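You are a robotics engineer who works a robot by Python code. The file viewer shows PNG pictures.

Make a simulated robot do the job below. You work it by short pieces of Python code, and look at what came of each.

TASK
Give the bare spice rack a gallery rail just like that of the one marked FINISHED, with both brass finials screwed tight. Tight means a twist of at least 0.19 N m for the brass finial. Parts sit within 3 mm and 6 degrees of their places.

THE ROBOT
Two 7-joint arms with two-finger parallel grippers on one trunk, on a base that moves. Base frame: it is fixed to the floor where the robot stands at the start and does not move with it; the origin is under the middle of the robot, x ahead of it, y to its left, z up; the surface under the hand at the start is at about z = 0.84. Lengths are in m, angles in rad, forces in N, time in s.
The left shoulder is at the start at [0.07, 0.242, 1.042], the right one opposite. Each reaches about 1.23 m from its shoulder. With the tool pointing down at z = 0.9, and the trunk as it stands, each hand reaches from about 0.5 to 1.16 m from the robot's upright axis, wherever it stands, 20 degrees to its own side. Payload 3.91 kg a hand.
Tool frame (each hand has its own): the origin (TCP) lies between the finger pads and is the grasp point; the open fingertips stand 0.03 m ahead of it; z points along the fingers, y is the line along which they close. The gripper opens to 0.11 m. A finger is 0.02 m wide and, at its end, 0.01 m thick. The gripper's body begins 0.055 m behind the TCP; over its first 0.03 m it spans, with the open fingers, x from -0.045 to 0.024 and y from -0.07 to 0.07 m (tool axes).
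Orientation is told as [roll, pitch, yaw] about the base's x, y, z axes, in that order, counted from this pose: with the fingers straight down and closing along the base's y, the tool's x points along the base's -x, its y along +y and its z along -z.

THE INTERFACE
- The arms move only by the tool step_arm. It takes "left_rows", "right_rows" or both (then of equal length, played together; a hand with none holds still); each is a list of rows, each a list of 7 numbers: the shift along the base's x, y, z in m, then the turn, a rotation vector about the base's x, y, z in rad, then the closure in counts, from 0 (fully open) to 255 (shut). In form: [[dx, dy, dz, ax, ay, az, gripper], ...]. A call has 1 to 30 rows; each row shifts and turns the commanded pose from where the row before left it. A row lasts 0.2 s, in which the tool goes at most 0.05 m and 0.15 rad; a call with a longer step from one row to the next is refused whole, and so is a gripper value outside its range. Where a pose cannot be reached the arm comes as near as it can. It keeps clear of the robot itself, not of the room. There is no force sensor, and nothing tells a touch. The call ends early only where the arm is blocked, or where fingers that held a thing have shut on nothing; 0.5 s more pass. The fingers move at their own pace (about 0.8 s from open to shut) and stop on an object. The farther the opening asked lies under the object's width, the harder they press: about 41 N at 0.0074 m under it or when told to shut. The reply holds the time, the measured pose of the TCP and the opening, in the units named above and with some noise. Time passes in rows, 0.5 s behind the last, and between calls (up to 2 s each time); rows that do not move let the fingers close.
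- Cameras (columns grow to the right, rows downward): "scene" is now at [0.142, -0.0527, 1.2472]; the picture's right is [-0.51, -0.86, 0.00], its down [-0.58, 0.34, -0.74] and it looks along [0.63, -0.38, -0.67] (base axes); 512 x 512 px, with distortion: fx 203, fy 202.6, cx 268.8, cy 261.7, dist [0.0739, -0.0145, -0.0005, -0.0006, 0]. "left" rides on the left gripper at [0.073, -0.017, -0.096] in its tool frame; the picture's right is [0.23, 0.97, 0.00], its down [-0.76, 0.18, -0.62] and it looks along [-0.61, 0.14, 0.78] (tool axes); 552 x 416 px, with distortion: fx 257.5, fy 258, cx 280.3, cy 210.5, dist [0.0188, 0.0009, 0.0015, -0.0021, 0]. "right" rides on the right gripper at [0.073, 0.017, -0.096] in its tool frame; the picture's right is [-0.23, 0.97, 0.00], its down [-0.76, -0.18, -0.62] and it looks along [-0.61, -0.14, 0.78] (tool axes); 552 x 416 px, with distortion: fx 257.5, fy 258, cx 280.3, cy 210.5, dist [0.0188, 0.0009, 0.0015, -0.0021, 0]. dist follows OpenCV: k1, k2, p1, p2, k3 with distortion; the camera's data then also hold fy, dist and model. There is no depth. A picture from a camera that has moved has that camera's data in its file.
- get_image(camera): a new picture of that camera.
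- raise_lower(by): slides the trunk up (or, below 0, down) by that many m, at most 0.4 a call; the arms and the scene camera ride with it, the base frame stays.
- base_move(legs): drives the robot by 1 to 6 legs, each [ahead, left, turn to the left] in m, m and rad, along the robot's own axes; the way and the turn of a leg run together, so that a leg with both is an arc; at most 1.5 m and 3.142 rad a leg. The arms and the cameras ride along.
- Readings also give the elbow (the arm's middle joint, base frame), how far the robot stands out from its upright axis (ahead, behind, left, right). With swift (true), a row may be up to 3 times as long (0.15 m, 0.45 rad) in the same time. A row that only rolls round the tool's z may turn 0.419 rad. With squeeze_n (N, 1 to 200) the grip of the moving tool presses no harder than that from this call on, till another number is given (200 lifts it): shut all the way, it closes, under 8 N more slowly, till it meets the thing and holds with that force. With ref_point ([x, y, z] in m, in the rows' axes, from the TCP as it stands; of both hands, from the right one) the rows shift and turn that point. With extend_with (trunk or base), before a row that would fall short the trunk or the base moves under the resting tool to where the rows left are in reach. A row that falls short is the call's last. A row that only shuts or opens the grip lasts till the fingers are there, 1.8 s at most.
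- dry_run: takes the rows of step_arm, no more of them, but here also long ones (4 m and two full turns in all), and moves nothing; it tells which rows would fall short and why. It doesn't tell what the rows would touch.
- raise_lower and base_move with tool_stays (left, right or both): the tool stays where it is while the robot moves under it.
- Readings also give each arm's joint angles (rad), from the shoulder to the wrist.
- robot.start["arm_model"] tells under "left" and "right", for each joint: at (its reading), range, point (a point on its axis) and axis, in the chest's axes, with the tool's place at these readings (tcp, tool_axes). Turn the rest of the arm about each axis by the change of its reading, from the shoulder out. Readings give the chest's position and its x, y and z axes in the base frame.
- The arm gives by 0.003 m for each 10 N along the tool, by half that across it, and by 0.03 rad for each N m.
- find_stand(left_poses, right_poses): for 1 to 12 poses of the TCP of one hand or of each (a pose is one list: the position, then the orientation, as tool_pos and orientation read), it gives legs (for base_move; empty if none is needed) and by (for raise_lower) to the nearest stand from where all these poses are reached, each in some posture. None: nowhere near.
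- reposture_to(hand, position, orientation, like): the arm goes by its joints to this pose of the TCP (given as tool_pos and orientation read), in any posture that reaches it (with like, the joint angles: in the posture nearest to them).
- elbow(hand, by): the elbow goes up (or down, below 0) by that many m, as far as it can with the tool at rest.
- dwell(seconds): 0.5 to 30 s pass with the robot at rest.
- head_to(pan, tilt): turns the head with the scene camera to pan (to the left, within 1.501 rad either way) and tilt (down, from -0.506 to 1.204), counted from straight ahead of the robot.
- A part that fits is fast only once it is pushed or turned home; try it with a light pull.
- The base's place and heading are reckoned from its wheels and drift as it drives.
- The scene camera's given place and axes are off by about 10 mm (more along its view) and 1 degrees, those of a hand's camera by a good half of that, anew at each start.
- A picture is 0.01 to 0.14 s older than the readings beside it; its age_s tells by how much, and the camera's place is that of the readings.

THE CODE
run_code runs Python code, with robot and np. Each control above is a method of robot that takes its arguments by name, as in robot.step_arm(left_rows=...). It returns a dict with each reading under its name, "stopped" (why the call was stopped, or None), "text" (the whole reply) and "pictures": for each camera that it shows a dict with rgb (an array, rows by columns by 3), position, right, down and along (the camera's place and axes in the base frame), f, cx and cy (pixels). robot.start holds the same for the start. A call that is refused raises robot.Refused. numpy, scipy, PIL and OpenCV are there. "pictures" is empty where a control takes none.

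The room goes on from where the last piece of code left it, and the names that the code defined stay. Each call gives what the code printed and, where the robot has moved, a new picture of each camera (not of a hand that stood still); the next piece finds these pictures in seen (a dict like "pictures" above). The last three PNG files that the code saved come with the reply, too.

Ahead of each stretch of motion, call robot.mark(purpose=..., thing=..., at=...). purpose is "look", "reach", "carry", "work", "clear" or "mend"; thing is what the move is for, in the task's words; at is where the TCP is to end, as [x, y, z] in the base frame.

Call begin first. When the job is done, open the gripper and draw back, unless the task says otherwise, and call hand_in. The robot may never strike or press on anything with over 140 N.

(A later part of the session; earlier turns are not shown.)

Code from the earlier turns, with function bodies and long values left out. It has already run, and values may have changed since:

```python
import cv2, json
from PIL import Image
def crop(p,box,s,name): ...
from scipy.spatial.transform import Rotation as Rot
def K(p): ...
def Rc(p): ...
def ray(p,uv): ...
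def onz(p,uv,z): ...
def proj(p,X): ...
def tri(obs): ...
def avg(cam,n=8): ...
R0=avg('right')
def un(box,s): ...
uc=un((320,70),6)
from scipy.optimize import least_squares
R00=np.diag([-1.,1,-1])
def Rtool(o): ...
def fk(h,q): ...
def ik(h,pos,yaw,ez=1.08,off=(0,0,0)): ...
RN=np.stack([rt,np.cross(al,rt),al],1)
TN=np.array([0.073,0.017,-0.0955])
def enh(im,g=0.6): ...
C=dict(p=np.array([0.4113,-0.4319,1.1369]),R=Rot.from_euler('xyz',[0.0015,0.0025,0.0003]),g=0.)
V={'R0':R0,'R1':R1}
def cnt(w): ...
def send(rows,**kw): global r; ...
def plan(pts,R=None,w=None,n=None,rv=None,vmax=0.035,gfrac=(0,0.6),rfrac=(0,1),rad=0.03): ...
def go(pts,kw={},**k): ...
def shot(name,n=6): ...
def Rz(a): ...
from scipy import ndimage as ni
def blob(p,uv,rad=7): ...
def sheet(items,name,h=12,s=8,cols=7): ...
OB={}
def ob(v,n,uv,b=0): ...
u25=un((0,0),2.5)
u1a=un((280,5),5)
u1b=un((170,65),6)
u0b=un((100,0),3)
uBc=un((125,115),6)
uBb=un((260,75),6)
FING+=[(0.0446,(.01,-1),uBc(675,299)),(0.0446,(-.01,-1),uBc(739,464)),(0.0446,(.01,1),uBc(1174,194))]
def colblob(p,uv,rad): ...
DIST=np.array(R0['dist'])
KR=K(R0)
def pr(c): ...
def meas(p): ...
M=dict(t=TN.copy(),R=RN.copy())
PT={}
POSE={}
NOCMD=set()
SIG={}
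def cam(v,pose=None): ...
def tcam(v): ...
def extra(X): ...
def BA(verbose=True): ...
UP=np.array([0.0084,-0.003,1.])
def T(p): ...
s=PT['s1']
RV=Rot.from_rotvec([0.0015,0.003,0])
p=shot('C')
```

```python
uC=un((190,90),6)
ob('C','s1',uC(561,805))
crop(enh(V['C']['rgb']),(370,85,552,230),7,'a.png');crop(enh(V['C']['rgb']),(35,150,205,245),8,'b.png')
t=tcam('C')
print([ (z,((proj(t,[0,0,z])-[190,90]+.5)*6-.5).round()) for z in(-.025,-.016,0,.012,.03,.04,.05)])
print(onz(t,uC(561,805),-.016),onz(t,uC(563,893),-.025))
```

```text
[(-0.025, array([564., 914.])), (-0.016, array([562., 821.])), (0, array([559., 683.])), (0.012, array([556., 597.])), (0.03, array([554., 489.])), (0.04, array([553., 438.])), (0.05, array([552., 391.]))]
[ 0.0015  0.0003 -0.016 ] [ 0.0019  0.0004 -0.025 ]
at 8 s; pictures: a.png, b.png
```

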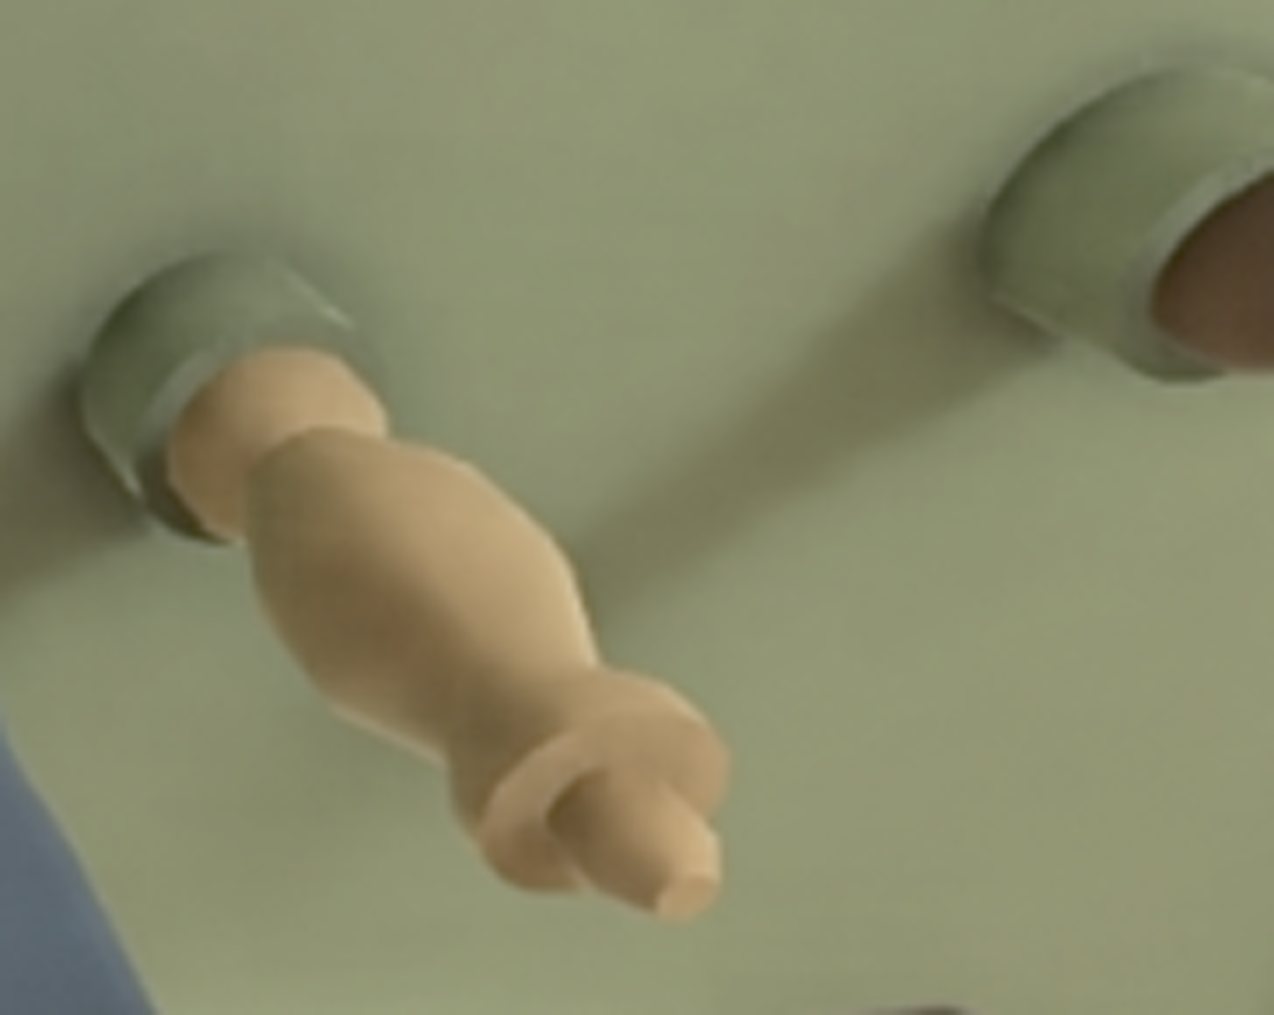

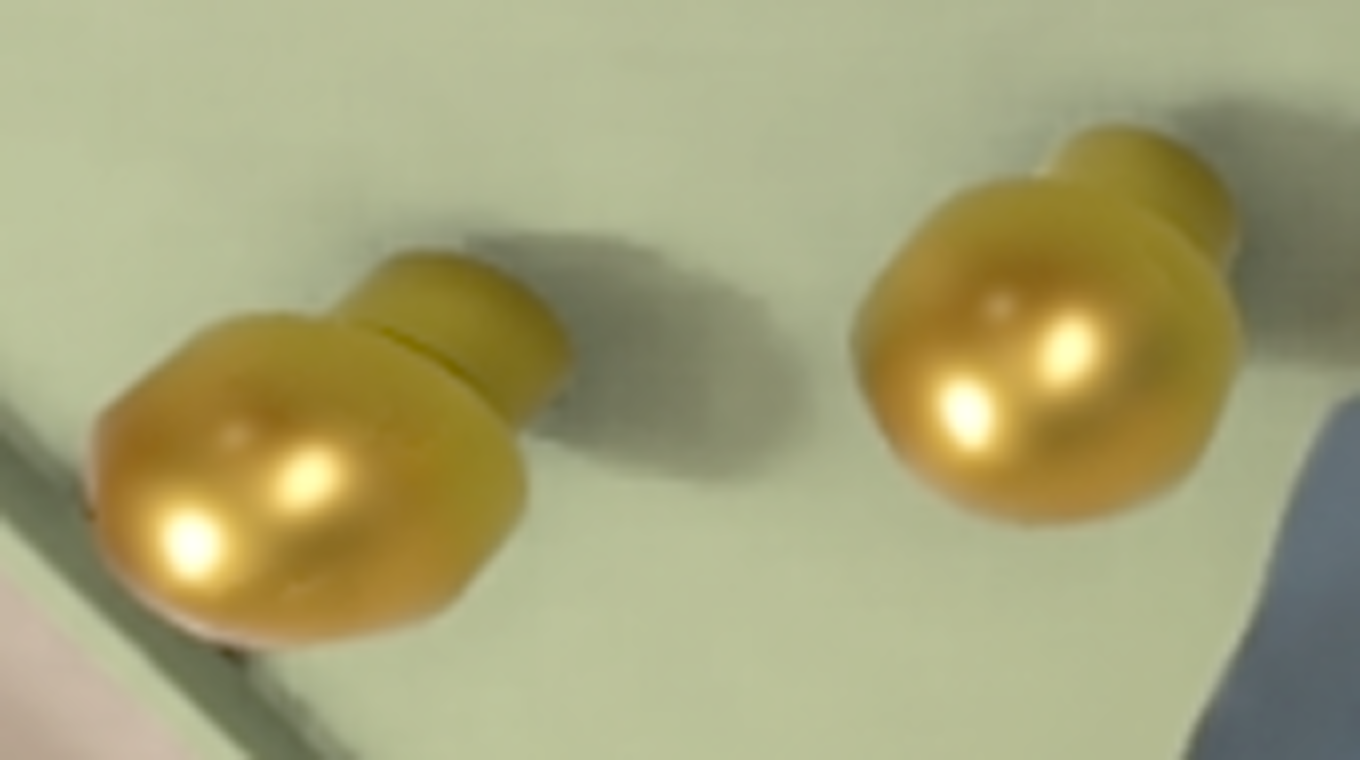

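```python
uC2=un((370,85),7);uC3=un((35,150),8)
ob('C','s2',uC2(604,797));ob('C','f1',uC3(305,480));ob('C','f2',uC3(1047,352))
for v in('C',):SIG[v,'f1']=SIG[v,'f2']=1.0
send([[0,0,0,0,0,0,255]],squeeze_n=30)
p=shot('C2');crop(enh(p['rgb']),(230,110,350,260),7,'a.png')
robot.mark(purpose="carry",thing="light spindle",at=[0.4375,-0.340,0.898])
go([C['p']+[0,0,0.06]],vmax=0.025)
p=shot('C3');crop(enh(p['rgb']),(230,110,350,260),7,'b.png')
```

```text
t 9.5 stop None cmd [ 0.6412 -0.2764  0.8965] [0.0015 0.003  0.    ] err mm [-2.1  1.6  1.7] mrad [ 1. -2. -0.] w 0.0147 q [1.709, 0.993, -1.644, 1.848, -1.494, 1.585, -2.288] chest z 1.041
C2 cam-derived err mm [-1.7  0.8  2. ] mrad [ 3.5 -1.  -2.7]
t 10.7 stop None cmd [ 0.6412 -0.2764  0.9565] [0.0015 0.003  0.    ] err mm [-0.1  1.6  1.8] mrad [ 2.  1. -0.] w 0.0147 q [1.773, 0.984, -1.618, 1.829, -1.436, 1.655, -2.293] chest z 1.041
C3 cam-derived err mm [-0.8 -0.1  2. ] mrad [ 1.5  0.9 -1.8]
at 11 s; pictures: scene, right, a.png, b.png
```

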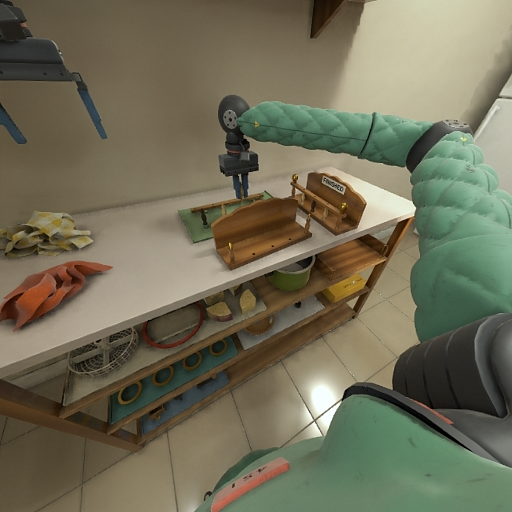

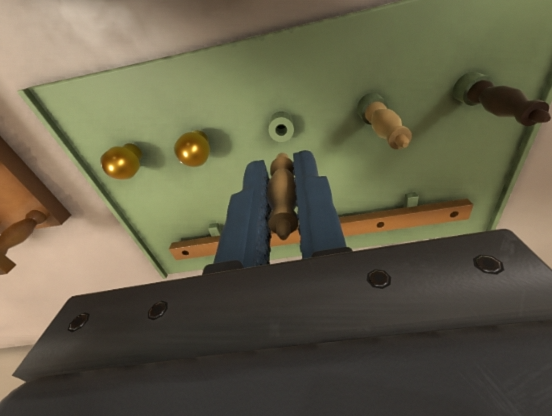

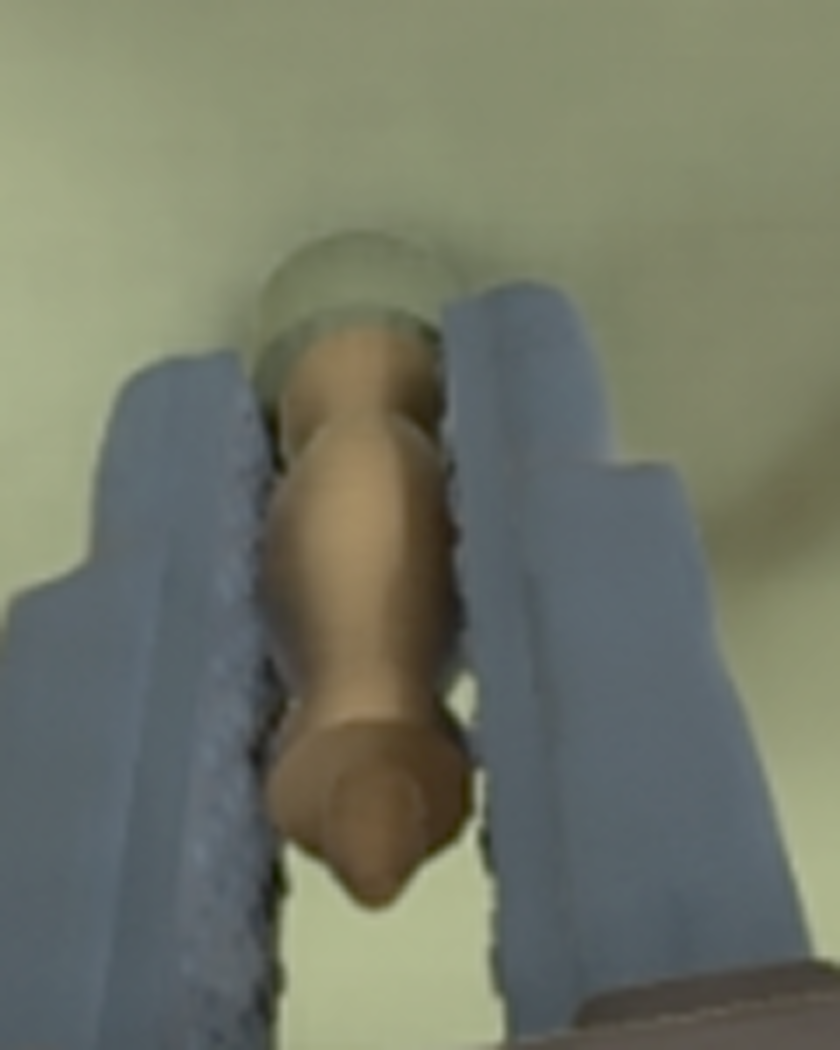

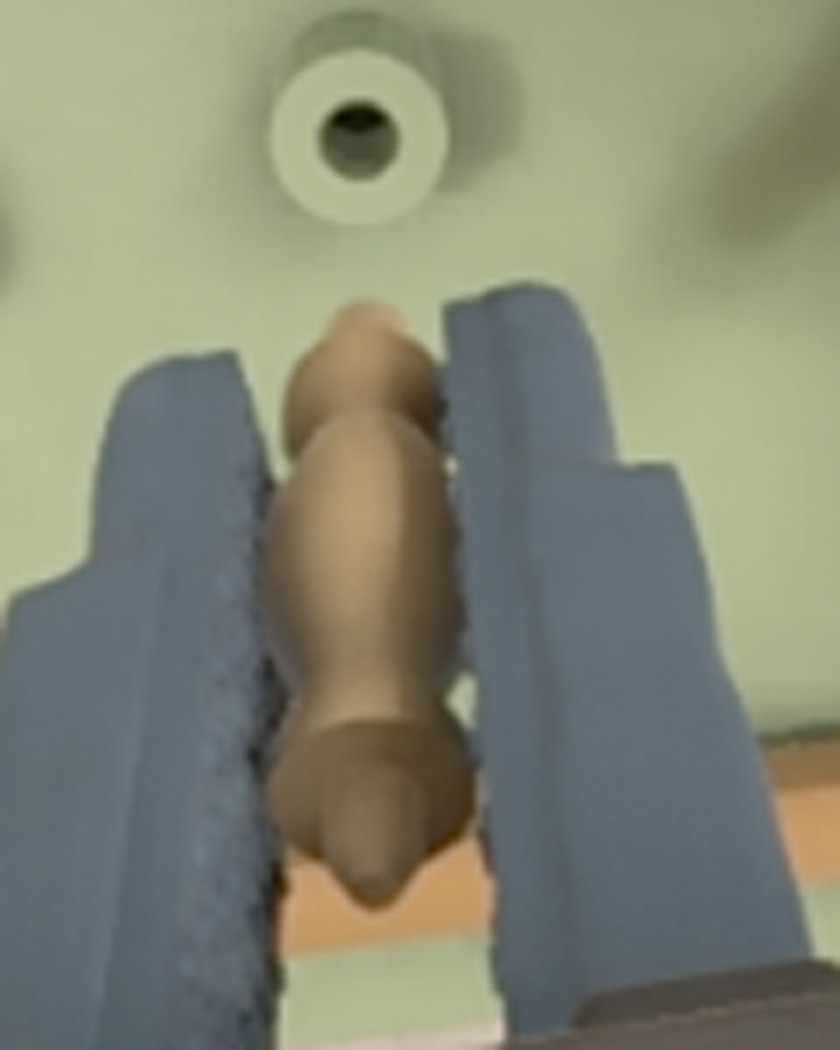

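```python
uH=un((230,110),7)
FING+=[(0.0147,(.01,-1),uH(237,348)),(0.0147,(.01,1),uH(441,303))]
for n,q in dict(r1=(185,252.5),r4=(380,224.5),r5=(454,213.5)).items():ob('C3',n,q,6.5)
ob('C3','k1',uH(359.5,139));ob('C3','f1',(120,161.8));ob('C3','f2',(191,149.3));SIG['C3','f1']=SIG['C3','f2']=1.
BA()
print(onz(cam('C3'),OB['C3','k1'],.856),onz(cam('C3'),OB['C3','k1'],.858))
h=PT['h3']
go([[0.641,-0.28,1.055],[h[0],h[1],1.055],[h[0]+.001,h[1]-.001,0.9565]],vmax=0.04,rad=0.06)
p=shot('D');crop(enh(p['rgb']),(230,110,350,260),7,'a.png')
```

```text
cost 37.3 dof 138 
x [-1.9 -2.1 -1.1 -5.2  1.3 -1.5 -0.4  0.7  0.  -0.9  1.   2.   0.8  1.4 -0. ] 
sd [0.4 0.3 0.8 1.8 1.9 1.6 0.1 0.1 0.6 0.3 0.3 0.3 0.7 0.8 0.7]
big [(('C3', 'f2'), array([ 0.5, -0.5]))] fing [-0.  -0.2 -0.2  0.  -0.1  0.5 -0.  -0.4  0.1  0.1  0.   0.7  0.1 -0.1  0.1 -0.3 -0.1 -0.1]
cBL [ 0.5075 -0.1187  0.8535] [1.9 3.3 4.8]
f1 [ 0.6364 -0.405   0.8689] [0.6 0.5 1. ]
f2 [ 0.6381 -0.345   0.8696] [0.6 0.5 1.2]
h1 [ 0.4333 -0.2055  0.8556] [0.5 0.6 1.4]
h2 [ 0.4353 -0.273   0.8549] [0.5 0.5 1.3]
h3 [ 0.4374 -0.3404  0.8542] [0.5 0.4 1.4]
lab1 [ 0.4757 -0.59    0.9286] [0.7 0.9 1.4]
lab2 [ 0.4757 -0.5892  0.9575] [0.7 1.  1.4]
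lab3 [ 0.5958 -0.5956  0.93  ] [1.1 1.  1.6]
lab4 [ 0.5944 -0.595   0.9581] [1.  1.  1.5]
r1 [ 0.747  -0.4042  0.8661] [0.6 0.5 1. ]
r2 [ 0.7493 -0.3368  0.8663] [0.6 0.4 1. ]
r3 [ 0.7515 -0.2694  0.8665] [0.7 0.4 1. ]
r4 [ 0.7538 -0.202   0.8667] [0.8 0.4 1.1]
r5 [ 0.756  -0.1345  0.8668] [0.9 0.6 1.2]
re5 [ 0.7489 -0.1187  0.8645] [1.8 1.5 2.2]
re5b [ 0.7633 -0.1211  0.8692] [1.8 1.4 2.1]
s1 [ 0.6408 -0.2755  0.912 ] [0.6 0.3 1. ]
s2 [ 0.6441 -0.2053  0.9113] [0.7 0.5 1.1]
A [-0.8  1.1  2. ] [1.  1.4 0. ]
B [-0.9  0.8  2.5] [0.2 2.7 0. ]
C [-1.1  0.9  1.8] [0.3 0.5 0. ]
C3 [-0.8  1.2  1.9] [ 1.8  1.3 -0.2]
[ 0.6439 -0.2758  0.856 ] [ 0.6431 -0.2756  0.858 ]
t 13.7 stop None cmd [ 0.4384 -0.3414  0.9565] [0.0015 0.003  0.    ] err mm [-1.7  2.9  2.7] mrad [ 2.  1. -0.] w 0.0147 q [1.836, 1.342, -1.606, 2.258, -1.386, 1.7, -2.215] chest z 1.0407
D cam-derived err mm [-1.   2.2  2.7] mrad [ 2.6  1.  -0.9]
at 14 s; pictures: scene, right, a.png
```

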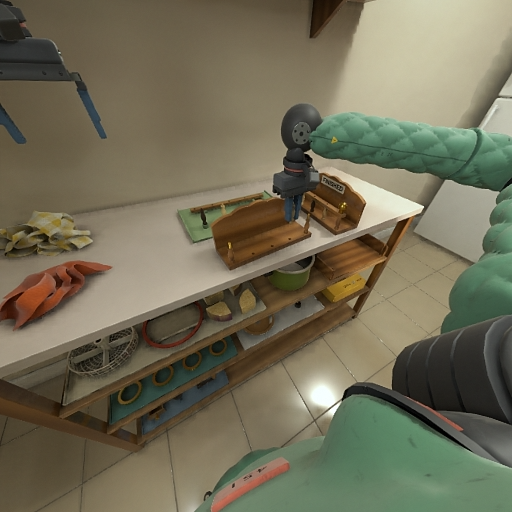

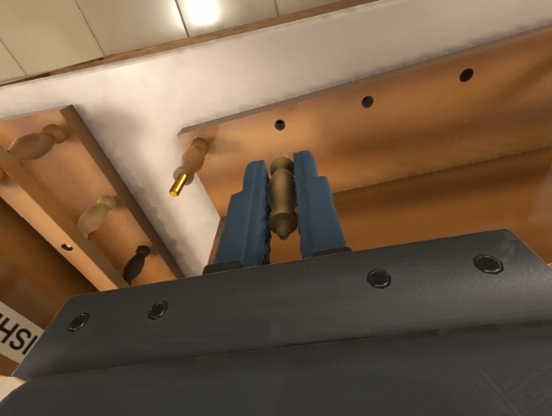

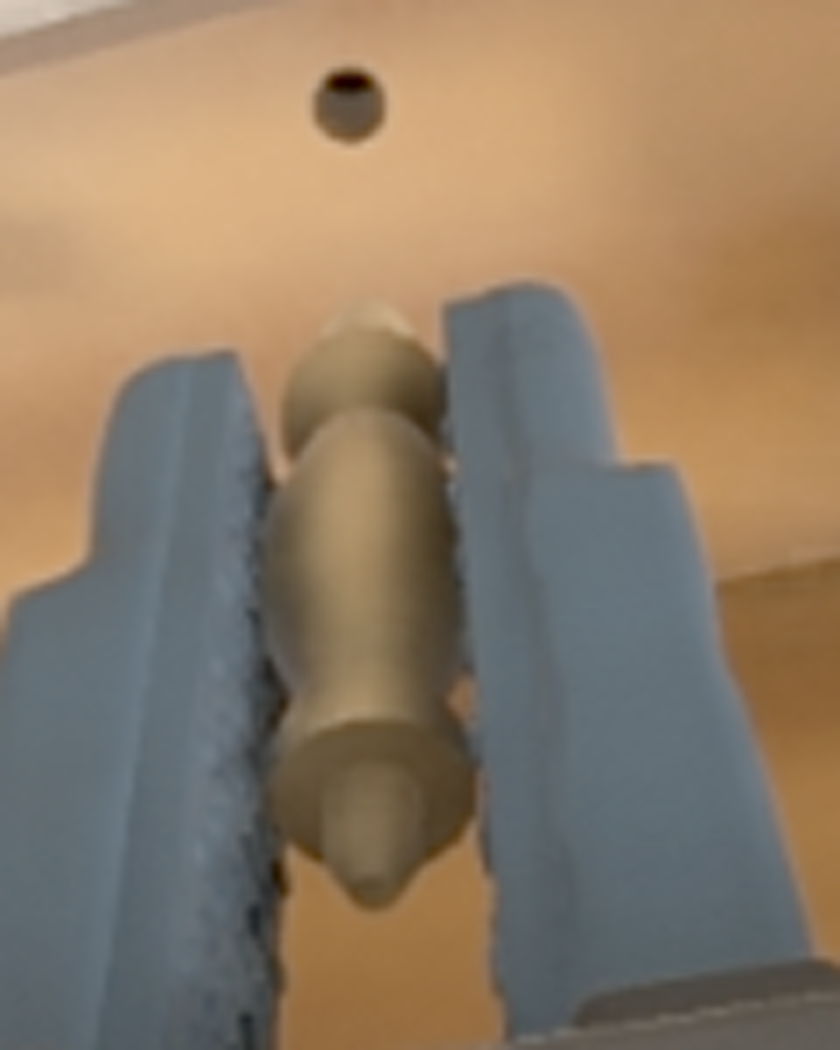

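```python
for n,q in dict(h3=(279.5,124.5),h2=(367,101.5),h1=(466,75)).items():ob('D',n,q,10)
BA(False);print([PT[k] for k in('h1','h2','h3')],POSE['D'][0]-C['p'],POSE['D'][1].as_rotvec())
def edges(p,box,seed,f=None,thr=None,excl=None):
    x0,y0,x1,y1=box;s=6
    a=cv2.resize(p['rgb'][y0:y1,x0:x1].astype('f4'),None,fx=s,fy=s,interpolation=cv2.INTER_CUBIC)
    F=(a[...,0]-a[...,1])/(a[...,0]+a[...,1]+1) if f is None else f(a)
    m=F>thr;lab,n=ni.label(m);m=ni.binary_fill_holes(lab==lab[int((seed[1]-y0+.5)*s),int((seed[0]-x0+.5)*s)])
    c=max(cv2.findContours(m.astype('u1'),cv2.RETR_EXTERNAL,cv2.CHAIN_APPROX_NONE)[0],key=len)[:,0].astype(float)
    c=ni.gaussian_filter1d(c,4,axis=0,mode='wrap');t=np.roll(c,-4,0)-np.roll(c,4,0);t/=np.linalg.norm(t,axis=1)[:,None];nn=np.c_[t[:,1],-t[:,0]]
    c=c[::6];nn=nn[::6];k=np.arange(-8,8.1,.5);Q=c[:,None]+nn[:,None]*k[None,:,None]
    g=sum(np.gradient(ni.map_coordinates(a[...,i],[Q[...,1],Q[...,0]],order=1,mode='nearest'),axis=1)**2 for i in range(3))
    g=ni.gaussian_filter1d(g,2,axis=1);j=g.argmax(1);ok=(j>0)&(j<len(k)-1);c=Q[np.arange(len(c)),j]
    ok&=(c[:,0]>8)&(c[:,1]>8)&(c[:,0]<a.shape[1]-8)&(c[:,1]<a.shape[0]-8)
    return ((c+.5)/s-.5+[x0,y0])[ok]
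def rays(p,E):
    n=cv2.undistortPoints(np.array(E,float).reshape(-1,1,2),K(p),np.array(p['dist']))[:,0];d=np.c_[n,np.ones(len(n))]@Rc(p).T
    return np.array(p['position']),d/np.linalg.norm(d,axis=1)[:,None]
def dens(prof,n=6):
    prof=np.array(prof,float);return np.vstack([prof[i]+(prof[i+1]-prof[i])*np.linspace(0,1,n,endpoint=False)[:,None] for i in range(len(prof)-1)]+[prof[-1:]])
def silres(o,d,base,ax,prof):
    # per-ray distance (mm) outside the union of the profile's discs; prof rows are (z,r) in mm
    P=dens(prof);ax=ax/np.linalg.norm(ax);o=(o-base)*1e3
    t=(P[None,:,0]-o@ax)/(d@ax)[:,None];X=o+t[...,None]*d[:,None]-P[None,:,0,None]*ax
    rr=np.linalg.norm(X,axis=2);e=rr-P[None,:,1];j=e.argmin(1);i=np.arange(len(d))
    u=X[i,j]/rr[i,j][:,None];sl=(u*d).sum(1)/(d@ax)
    return e[i,j]/np.sqrt(1+sl*sl)
def sprof(q):
    L,rc,hc,rn,zn,rb,zb,rb1,rb2,zn2,hc2,rt,lt,lt2,rtip=q
    return [(0,rc),(hc,rc),(zn,rn),((zn+zb)/2,rb1),(zb,rb),((zb+L-zn2)/2,rb2),(L-zn2,rn),(L-hc2,rc),(L,rc),(L+.01,rt),(L+lt2,rt),(L+lt,rtip)]
def draw(p,box,s,items,E=None):
    x0,y0,x1,y1=box;im=cv2.resize(enh(p['rgb'])[y0:y1,x0:x1].copy(),None,fx=s,fy=s,interpolation=cv2.INTER_CUBIC)
    for base,ax,prof in items:
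        ax=ax/np.linalg.norm(ax);e1=np.cross(ax,[0,1,0]);e1/=np.linalg.norm(e1);e2=np.cross(ax,e1);a=np.linspace(0,2*np.pi,48)[:,None];m=np.zeros(im.shape[:2],'u1');cs=[]
        for z,rr in prof: cs.append(np.round((proj(p,base+(z*ax+rr*(np.cos(a)*e1+np.sin(a)*e2))/1e3)-[x0,y0]+.5)*s-.5).astype('i4'))
        for c1,c2 in zip(cs,cs[1:]+cs[-1:]):cv2.fillConvexPoly(m,cv2.convexHull(np.vstack([c1,c2])),1)
        cv2.drawContours(im,cv2.findContours(m,cv2.RETR_EXTERNAL,cv2.CHAIN_APPROX_NONE)[0],-1,(255,0,255),1)
    if E is not None:
        for e in E:cv2.circle(im,tuple(int(v) for v in np.round((e-[x0,y0]+.5)*s-.5)),1,(0,255,255),-1)
    return im
def save(ims,name):
    h=max(i.shape[0] for i in ims);Image.fromarray(np.hstack([np.pad(i,((0,h-i.shape[0]),(0,4),(0,0))) for i in ims])).save(name)
SE={('C','s1'):((255,140,310,250),(283,195)),('C','s2'):((380,120,485,225),(430,168)),('C3','s2'):((355,90,420,158),(385,122)),('B','s1'):((268,110,300,170),(284,141)),('B','s2'):((345,98,395,153),(369,124)),('R0','s2'):((475,98,530,138),(503,118)),('R0','s1'):((424,108,468,148),(446,129)),('A','s2'):((382,182,420,228),(400,203))}
ED={k:edges(V[k[0]],*b,thr=.05) for k,b in SE.items()}
SE.update({('C3','s3'):((455,70,552,132),(505,100)),('B','s3'):((425,82,497,135),(461,108)),('A','s3'):((435,175,478,220),(455,197))})
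for k in SE:
    if k[1]=='s3':ED[k]=edges(V[k[0]],*SE[k],thr=.06)
def fitS():
    global SQ,SP
    RY={k:rays(cam(k[0]),E) for k,E in ED.items()}
    q0=np.array([54,6.3,4,4.3,10,7.8,27,6.8,6.8,10,4,3,10,5,1.4]);x0=np.r_[q0,[641,-275.5,858,0,0],[644,-205.3,858,0,0],[646,-135.5,858,0,0]]
    def f(x):
        o=[(x[:15]-q0)/5]
        for (v,n),(oo,d) in RY.items():
            y=x[15+5*(int(n[1])-1):][:5];b=y[:3]/1e3
            o.append(silres(oo,d,b,np.array([y[3]/100,y[4]/100,1]),sprof(x[:15]))/(np.linalg.norm(b-oo)*1.0))
        o.append([(x[17]-x[22])/.1,(x[27]-x[22])/.1]);return np.concatenate(o)
    s=least_squares(f,x0,loss='soft_l1',diff_step=None);SQ=s.x[:15];SP={f's{i+1}':(y[:3]/1e3,np.array([y[3]/100,y[4]/100,1])) for i,y in enumerate(s.x[15:].reshape(3,5))}
    print(s.cost,len(s.fun),SQ.round(1),SP)
fitS()
save([draw(cam(k[0]),SE[k][0],6,[(*SP[k[1]],sprof(SQ))],ED[k]) for k in[('C','s1'),('C','s2'),('C3','s3')]],'a.png')
```

```text
cost 43.3 dof 156 
x [-1.9 -2.1 -1.2 -5.5  1.6 -1.3 -0.4  0.7  0.  -1.   1.3  2.2  1.1  1.4 -0.1] 
sd [0.4 0.3 0.8 1.7 1.8 1.5 0.1 0.1 0.6 0.3 0.3 0.3 0.7 0.7 0.6]
big [(('C3', 'f2'), array([ 0.5, -0.5]))] fing [-0.  -0.2 -0.2  0.1 -0.1  0.4 -0.  -0.5  0.1  0.1  0.   0.7  0.1 -0.1  0.1 -0.3 -0.1 -0.1]
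[array([ 0.4332, -0.2054,  0.8555]), array([ 0.4352, -0.2728,  0.8552]), array([ 0.4372, -0.3403,  0.8549])] [-0.0011  0.002   0.0025] [ 0.0034  0.0042 -0.0005]
773.1261157763798 1264 [48.7  6.8  5.7  4.6 13.8  7.9 20.8  7.2  7.8  9.9 -0.   4.6  8.5  1.5  1.8] {'s1': (array([ 0.6409, -0.2753,  0.8632]), array([-0.0035, -0.0022,  1.    ])), 's2': (array([ 0.6434, -0.2056,  0.8628]), array([0.0091, 0.0019, 1.    ])), 's3': (array([ 0.6466, -0.1348,  0.8612]), array([0.0168, 0.0194, 1.    ]))}
at 14 s; pictures: a.png
```

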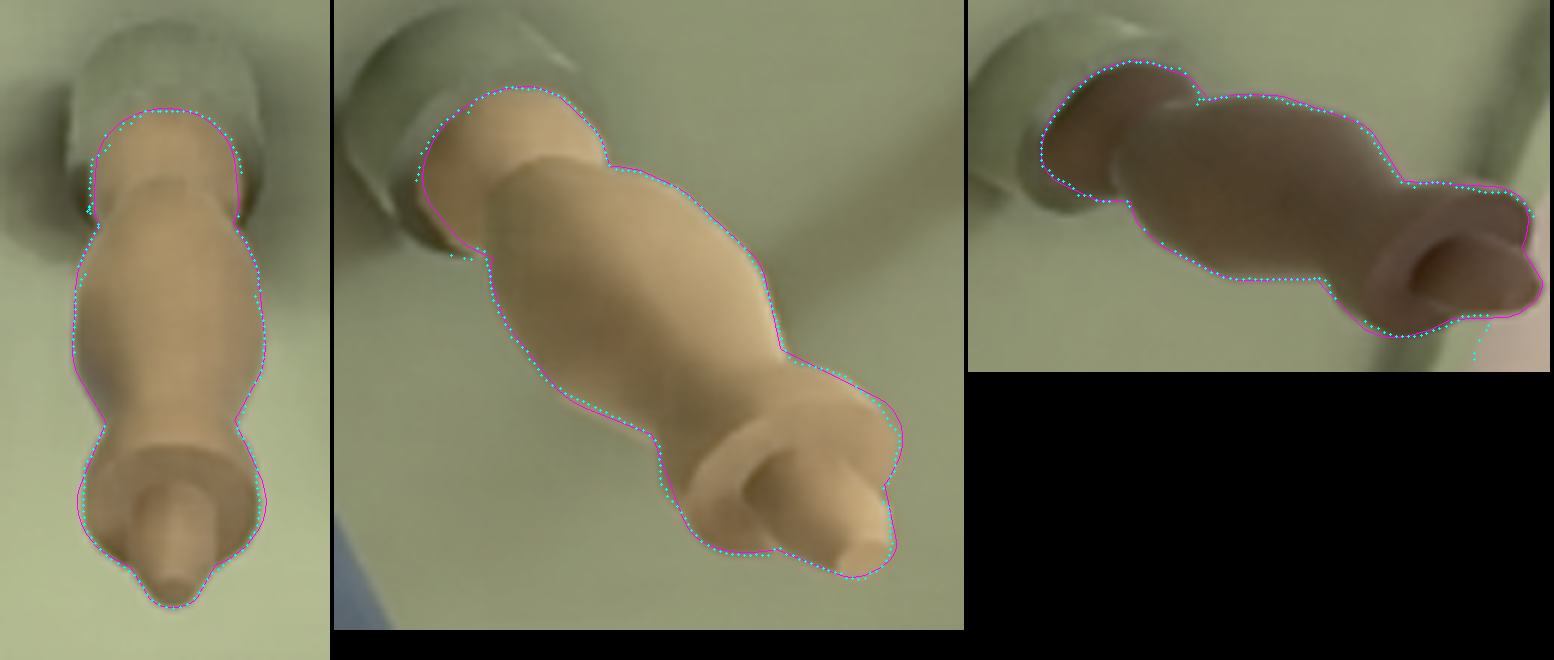

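```python
def intool(v,X):
    t,R=POSE[v];return (R.as_matrix()@R00).T@(np.array(X)-t)
def inbase(v,x):
    t,R=POSE[v];return t+R.as_matrix()@R00@np.array(x)
k1=onz(cam('C3'),OB['C3','k1'],.862);foot=intool('C',(k1+SP['s1'][0])/2);foot[2]=0.0363;print(k1,foot)
d=PT['h3']-inbase('D',foot);print(d)
go([C['p']+d+[0,0,0.016]],vmax=0.025)
p=shot('E')
for n in('h1','h2'):
    uv=proj(cam('E',(C['p']+M['off'],C['R'])),PT[n]);print(uv);ob('E',n,uv,14)
BA(False);print(PT['h3']-inbase('E',foot))
save([draw(cam('E'),(245,120,325,200),10,[(PT['h3'],UP,[(0,4.1)])]),draw(cam('E'),(245,120,325,200),10,[])],'a.png')
```

```text
[ 0.6416 -0.2751  0.862 ] [-0.0014  0.      0.0363]
[-0.0013 -0.001  -0.0677]
t 14.8 stop None cmd [ 0.4371 -0.3424  0.9048] [0.0015 0.003  0.    ] err mm [-0.8  1.6  1.7] mrad [ 2.  1. -0.] w 0.0147 q [1.758, 1.36, -1.632, 2.279, -1.468, 1.632, -2.22] chest z 1.0407
E cam-derived err mm [-0.8  1.9  1.9] mrad [1.6 0.  0.5]
[525.1705  95.7611]
[394.3437 127.9547]
cost 47.5 dof 172 
x [-1.7 -1.9 -1.  -3.9  0.3 -1.9 -0.4  0.7  0.  -0.9  1.4  2.1  1.2  1.2 -0. ] 
sd [0.3 0.2 0.8 1.5 1.6 1.5 0.1 0.1 0.6 0.2 0.2 0.2 0.6 0.6 0.6]
big [(('C3', 'f1'), array([-0.1,  0.6])), (('C3', 'f2'), array([ 0.5, -0.4]))] fing [-0.  -0.3 -0.2 -0.  -0.1  0.6  0.  -0.3  0.1  0.1  0.   0.7  0.1 -0.1  0.1 -0.3 -0.1 -0.1]
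[ 0.0003 -0.0003 -0.016 ]
at 15 s; pictures: scene, right, a.png
```

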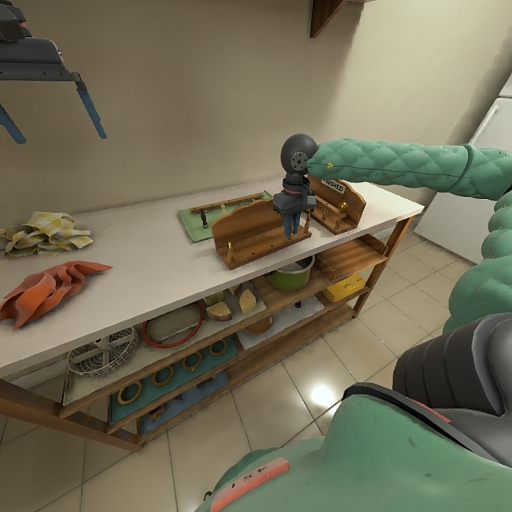

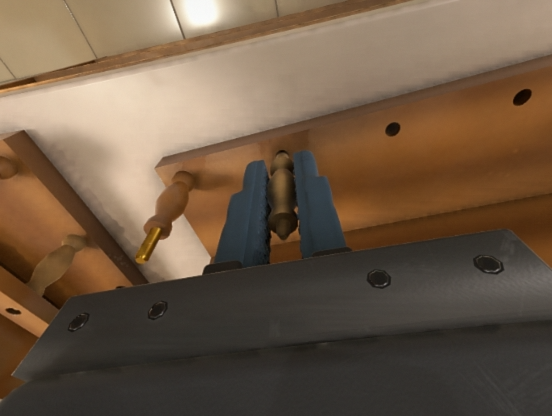

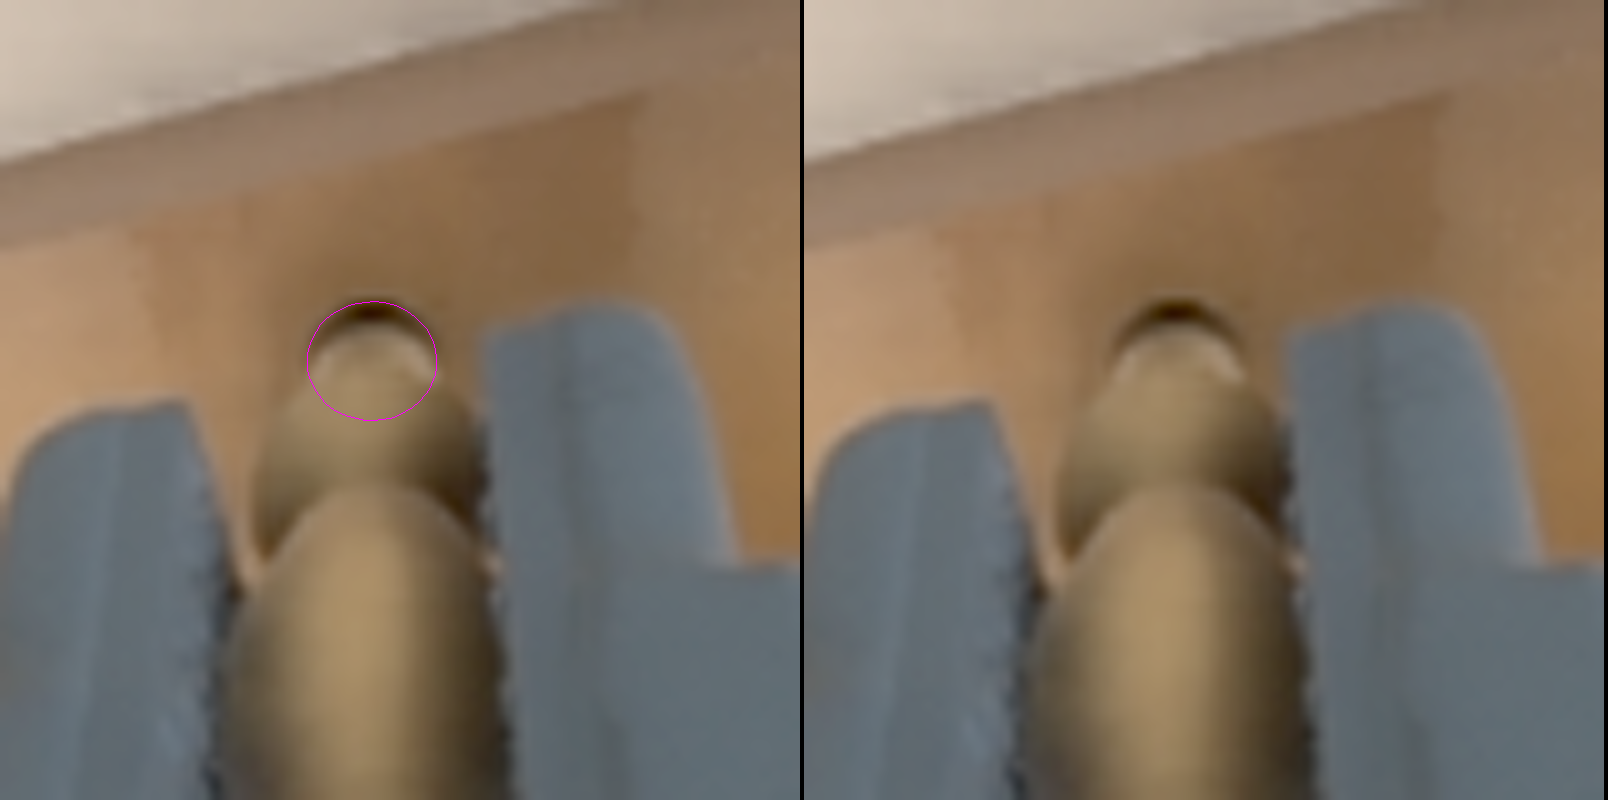

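```python
def loc(name,pts,rad=14,ref='E'):
    # hand position from known holes, orientation as commanded
    R=Rot.from_rotvec(M['roff'])*C['R'];t0=V[name]['rd'][0];U=[]
    for n in pts:
        uv=proj(cam(name,(t0,R)),PT[n])
        for i in range(2):uv,_=blob(V[name],uv,rad)
        U.append(uv)
    s=least_squares(lambda x:(proj(cam(name,(t0+x/1e3,R)),[PT[n] for n in pts])-U).ravel(),np.zeros(3),diff_step=None)
    t=t0+s.x/1e3;POSE[name]=(t,R);print(name,'visual pos',t,'minus cmd',((t-C['p'])*1e3).round(1),'res',s.fun.round(1));return t
loc('E',['h1','h2'])
robot.mark(purpose="work",thing="light spindle",at=[0.4365,-0.341,0.890])
go([C['p']+[0.0002,-0.0002,-0.019]],n=6)
p=shot('F');loc('F',['h1','h2']);print(PT['h3']-inbase('F',foot))
save([draw(cam(v),(240,130,330,250),8,[]) for v in 'EF'],'a.png')
```

```text
E visual pos [ 0.436  -0.3406  0.9071] minus cmd [-1.1  1.8  2.3] res [ 0.  0. -0. -0.]
t 16.1 stop None cmd [ 0.4373 -0.3426  0.8858] [0.0015 0.003  0.    ] err mm [-1.7  1.9  5.6] mrad [ 1. -4.  1.] w 0.0147 q [1.731, 1.361, -1.641, 2.283, -1.497, 1.609, -2.22] chest z 1.0412
F cam-derived err mm [-0.7  3.5  5.9] mrad [ 1.9 -2.3  0.6]
F visual pos [ 0.4381 -0.3397  0.8883] minus cmd [0.8 2.9 2.6] res [-0.  -0.2  0.   0.2]
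[-0.0017 -0.0011  0.0025]
at 16 s; pictures: scene, right, a.png
```

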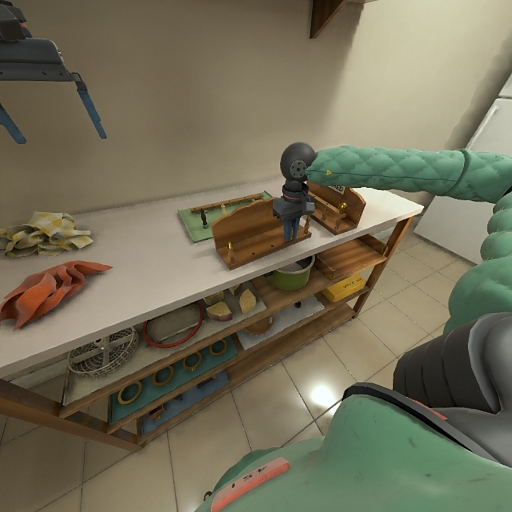

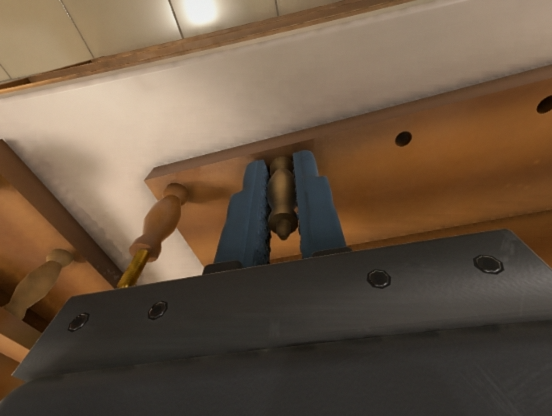

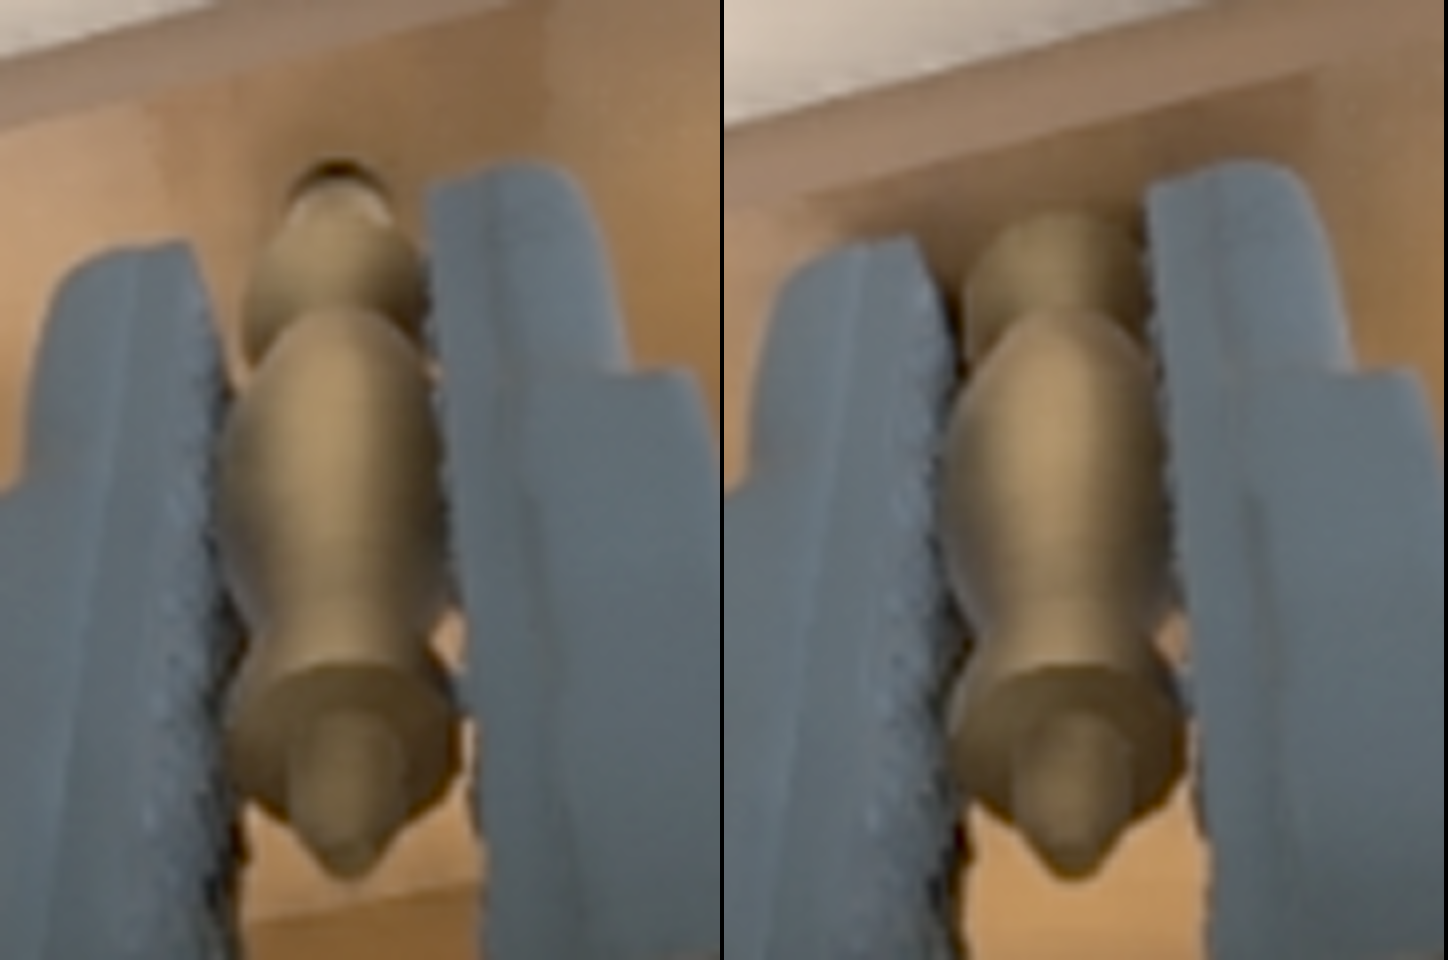

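```python
go([C['p']+[0,0,0.0055]],n=2)
p=shot('G')
for v in 'EFG':
    uv=proj(cam(v,(V[v]['rd'][0],C['R'])),PT['h2'])
    for i in range(2):uv,dd=blob(V[v],uv,14)
    print(v,uv,dd)
for dz in(0,.001):print(proj(cam('E',(POSE['E'][0]+[0,0,-.016+dz],POSE['E'][1])),PT['h2']))
save([draw(cam('F',POSE['F'])|{'rgb':V[v]['rgb']},(240,130,330,250),8,[]) for v in 'FG'],'a.png')
```

```text
t 16.8 stop None cmd [ 0.4373 -0.3426  0.8913] [0.0015 0.003  0.    ] err mm [-0.5  2.9  0.2] mrad [2. 0. 1.] w 0.0147 q [1.731, 1.361, -1.637, 2.281, -1.491, 1.613, -2.222] chest z 1.0412
G cam-derived err mm [-0.7  1.5  0.5] mrad [ 3.5  0.1 -0.2]
E [392.3673 128.7402] 14.029076288231348
F [403.0279 138.2629] 15.144050745933903
G [402.9105 137.7455] 15.109856579905841
[402.5835 139.6655]
[401.8902 138.9231]
at 17 s; pictures: scene, a.png
```

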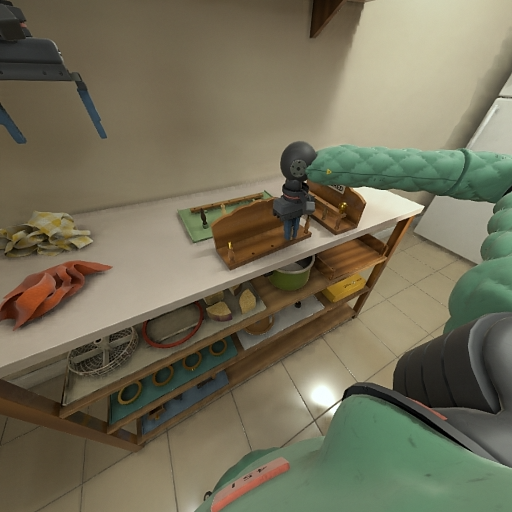

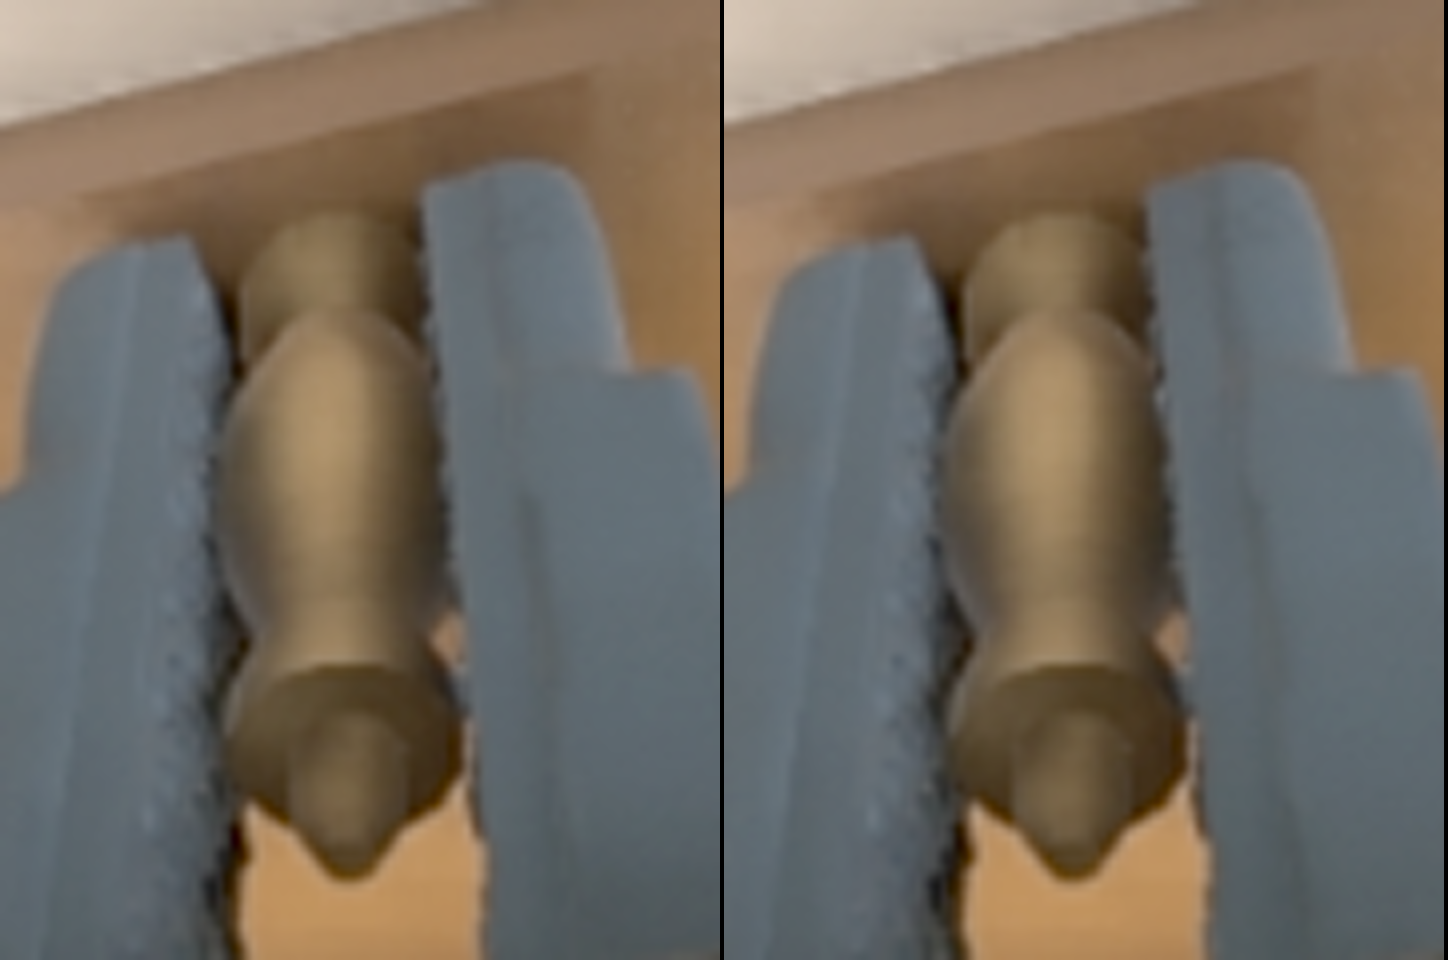

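```python
robot.mark(purpose="clear",thing="light spindle",at=[0.437,-0.341,0.97])
send([[0,0,-.0015,0,0,0,cnt(.04)],[0,0,0,0,0,0,cnt(.04)]])
go([C['p']+[0,0,0.08]])
p=shot('H')
for n in('h1','h2'):
    uv=proj(cam('H',(C['p']+M['off'],C['R'])),PT[n]);ob('H',n,uv,10)
BA(False)
save([draw(cam('H'),(160,100,320,200),8,[(PT['h3'],UP,sprof(SQ)),(2*PT['h3']-PT['h2'],UP,sprof(SQ)[:-3])])],'a.png')
```

```text
t 17.3 stop None cmd [ 0.4373 -0.3426  0.8898] [0.0015 0.003  0.    ] err mm [-0.5  2.5  1.2] mrad [4. 0. 1.] w 0.0396 q [1.73, 1.363, -1.637, 2.281, -1.491, 1.613, -2.222] chest z 1.0414
t 18.6 stop None cmd [ 0.4373 -0.3426  0.9698] [0.0015 0.003  0.    ] err mm [-1.8  1.6  1.4] mrad [4. 0. 1.] w 0.0396 q [1.843, 1.342, -1.587, 2.255, -1.367, 1.721, -2.215] chest z 1.0414
H cam-derived err mm [-1.   0.9  2.7] mrad [ 3.9  1.8 -0.9]
cost 57.9 dof 188 
x [-1.7 -2.  -1.  -3.7  0.2 -2.5 -0.4  0.7  0.  -1.   1.4  2.1  1.6  1.2 -0. ] 
sd [0.3 0.2 0.8 1.5 1.6 1.5 0.1 0.1 0.6 0.2 0.2 0.2 0.6 0.6 0.6]
big [(('A', 'f1'), array([-0.1, -0.6])), (('C3', 'f1'), array([-0.1,  0.6])), (('C3', 'f2'), array([ 0.5, -0.4]))] fing [-0.  -0.4 -0.2 -0.1 -0.1  0.6 -0.  -0.3  0.1  0.1  0.   0.7  0.1 -0.   0.1 -0.4 -0.1 -0.1]
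at 19 s; pictures: scene, right, a.png
```

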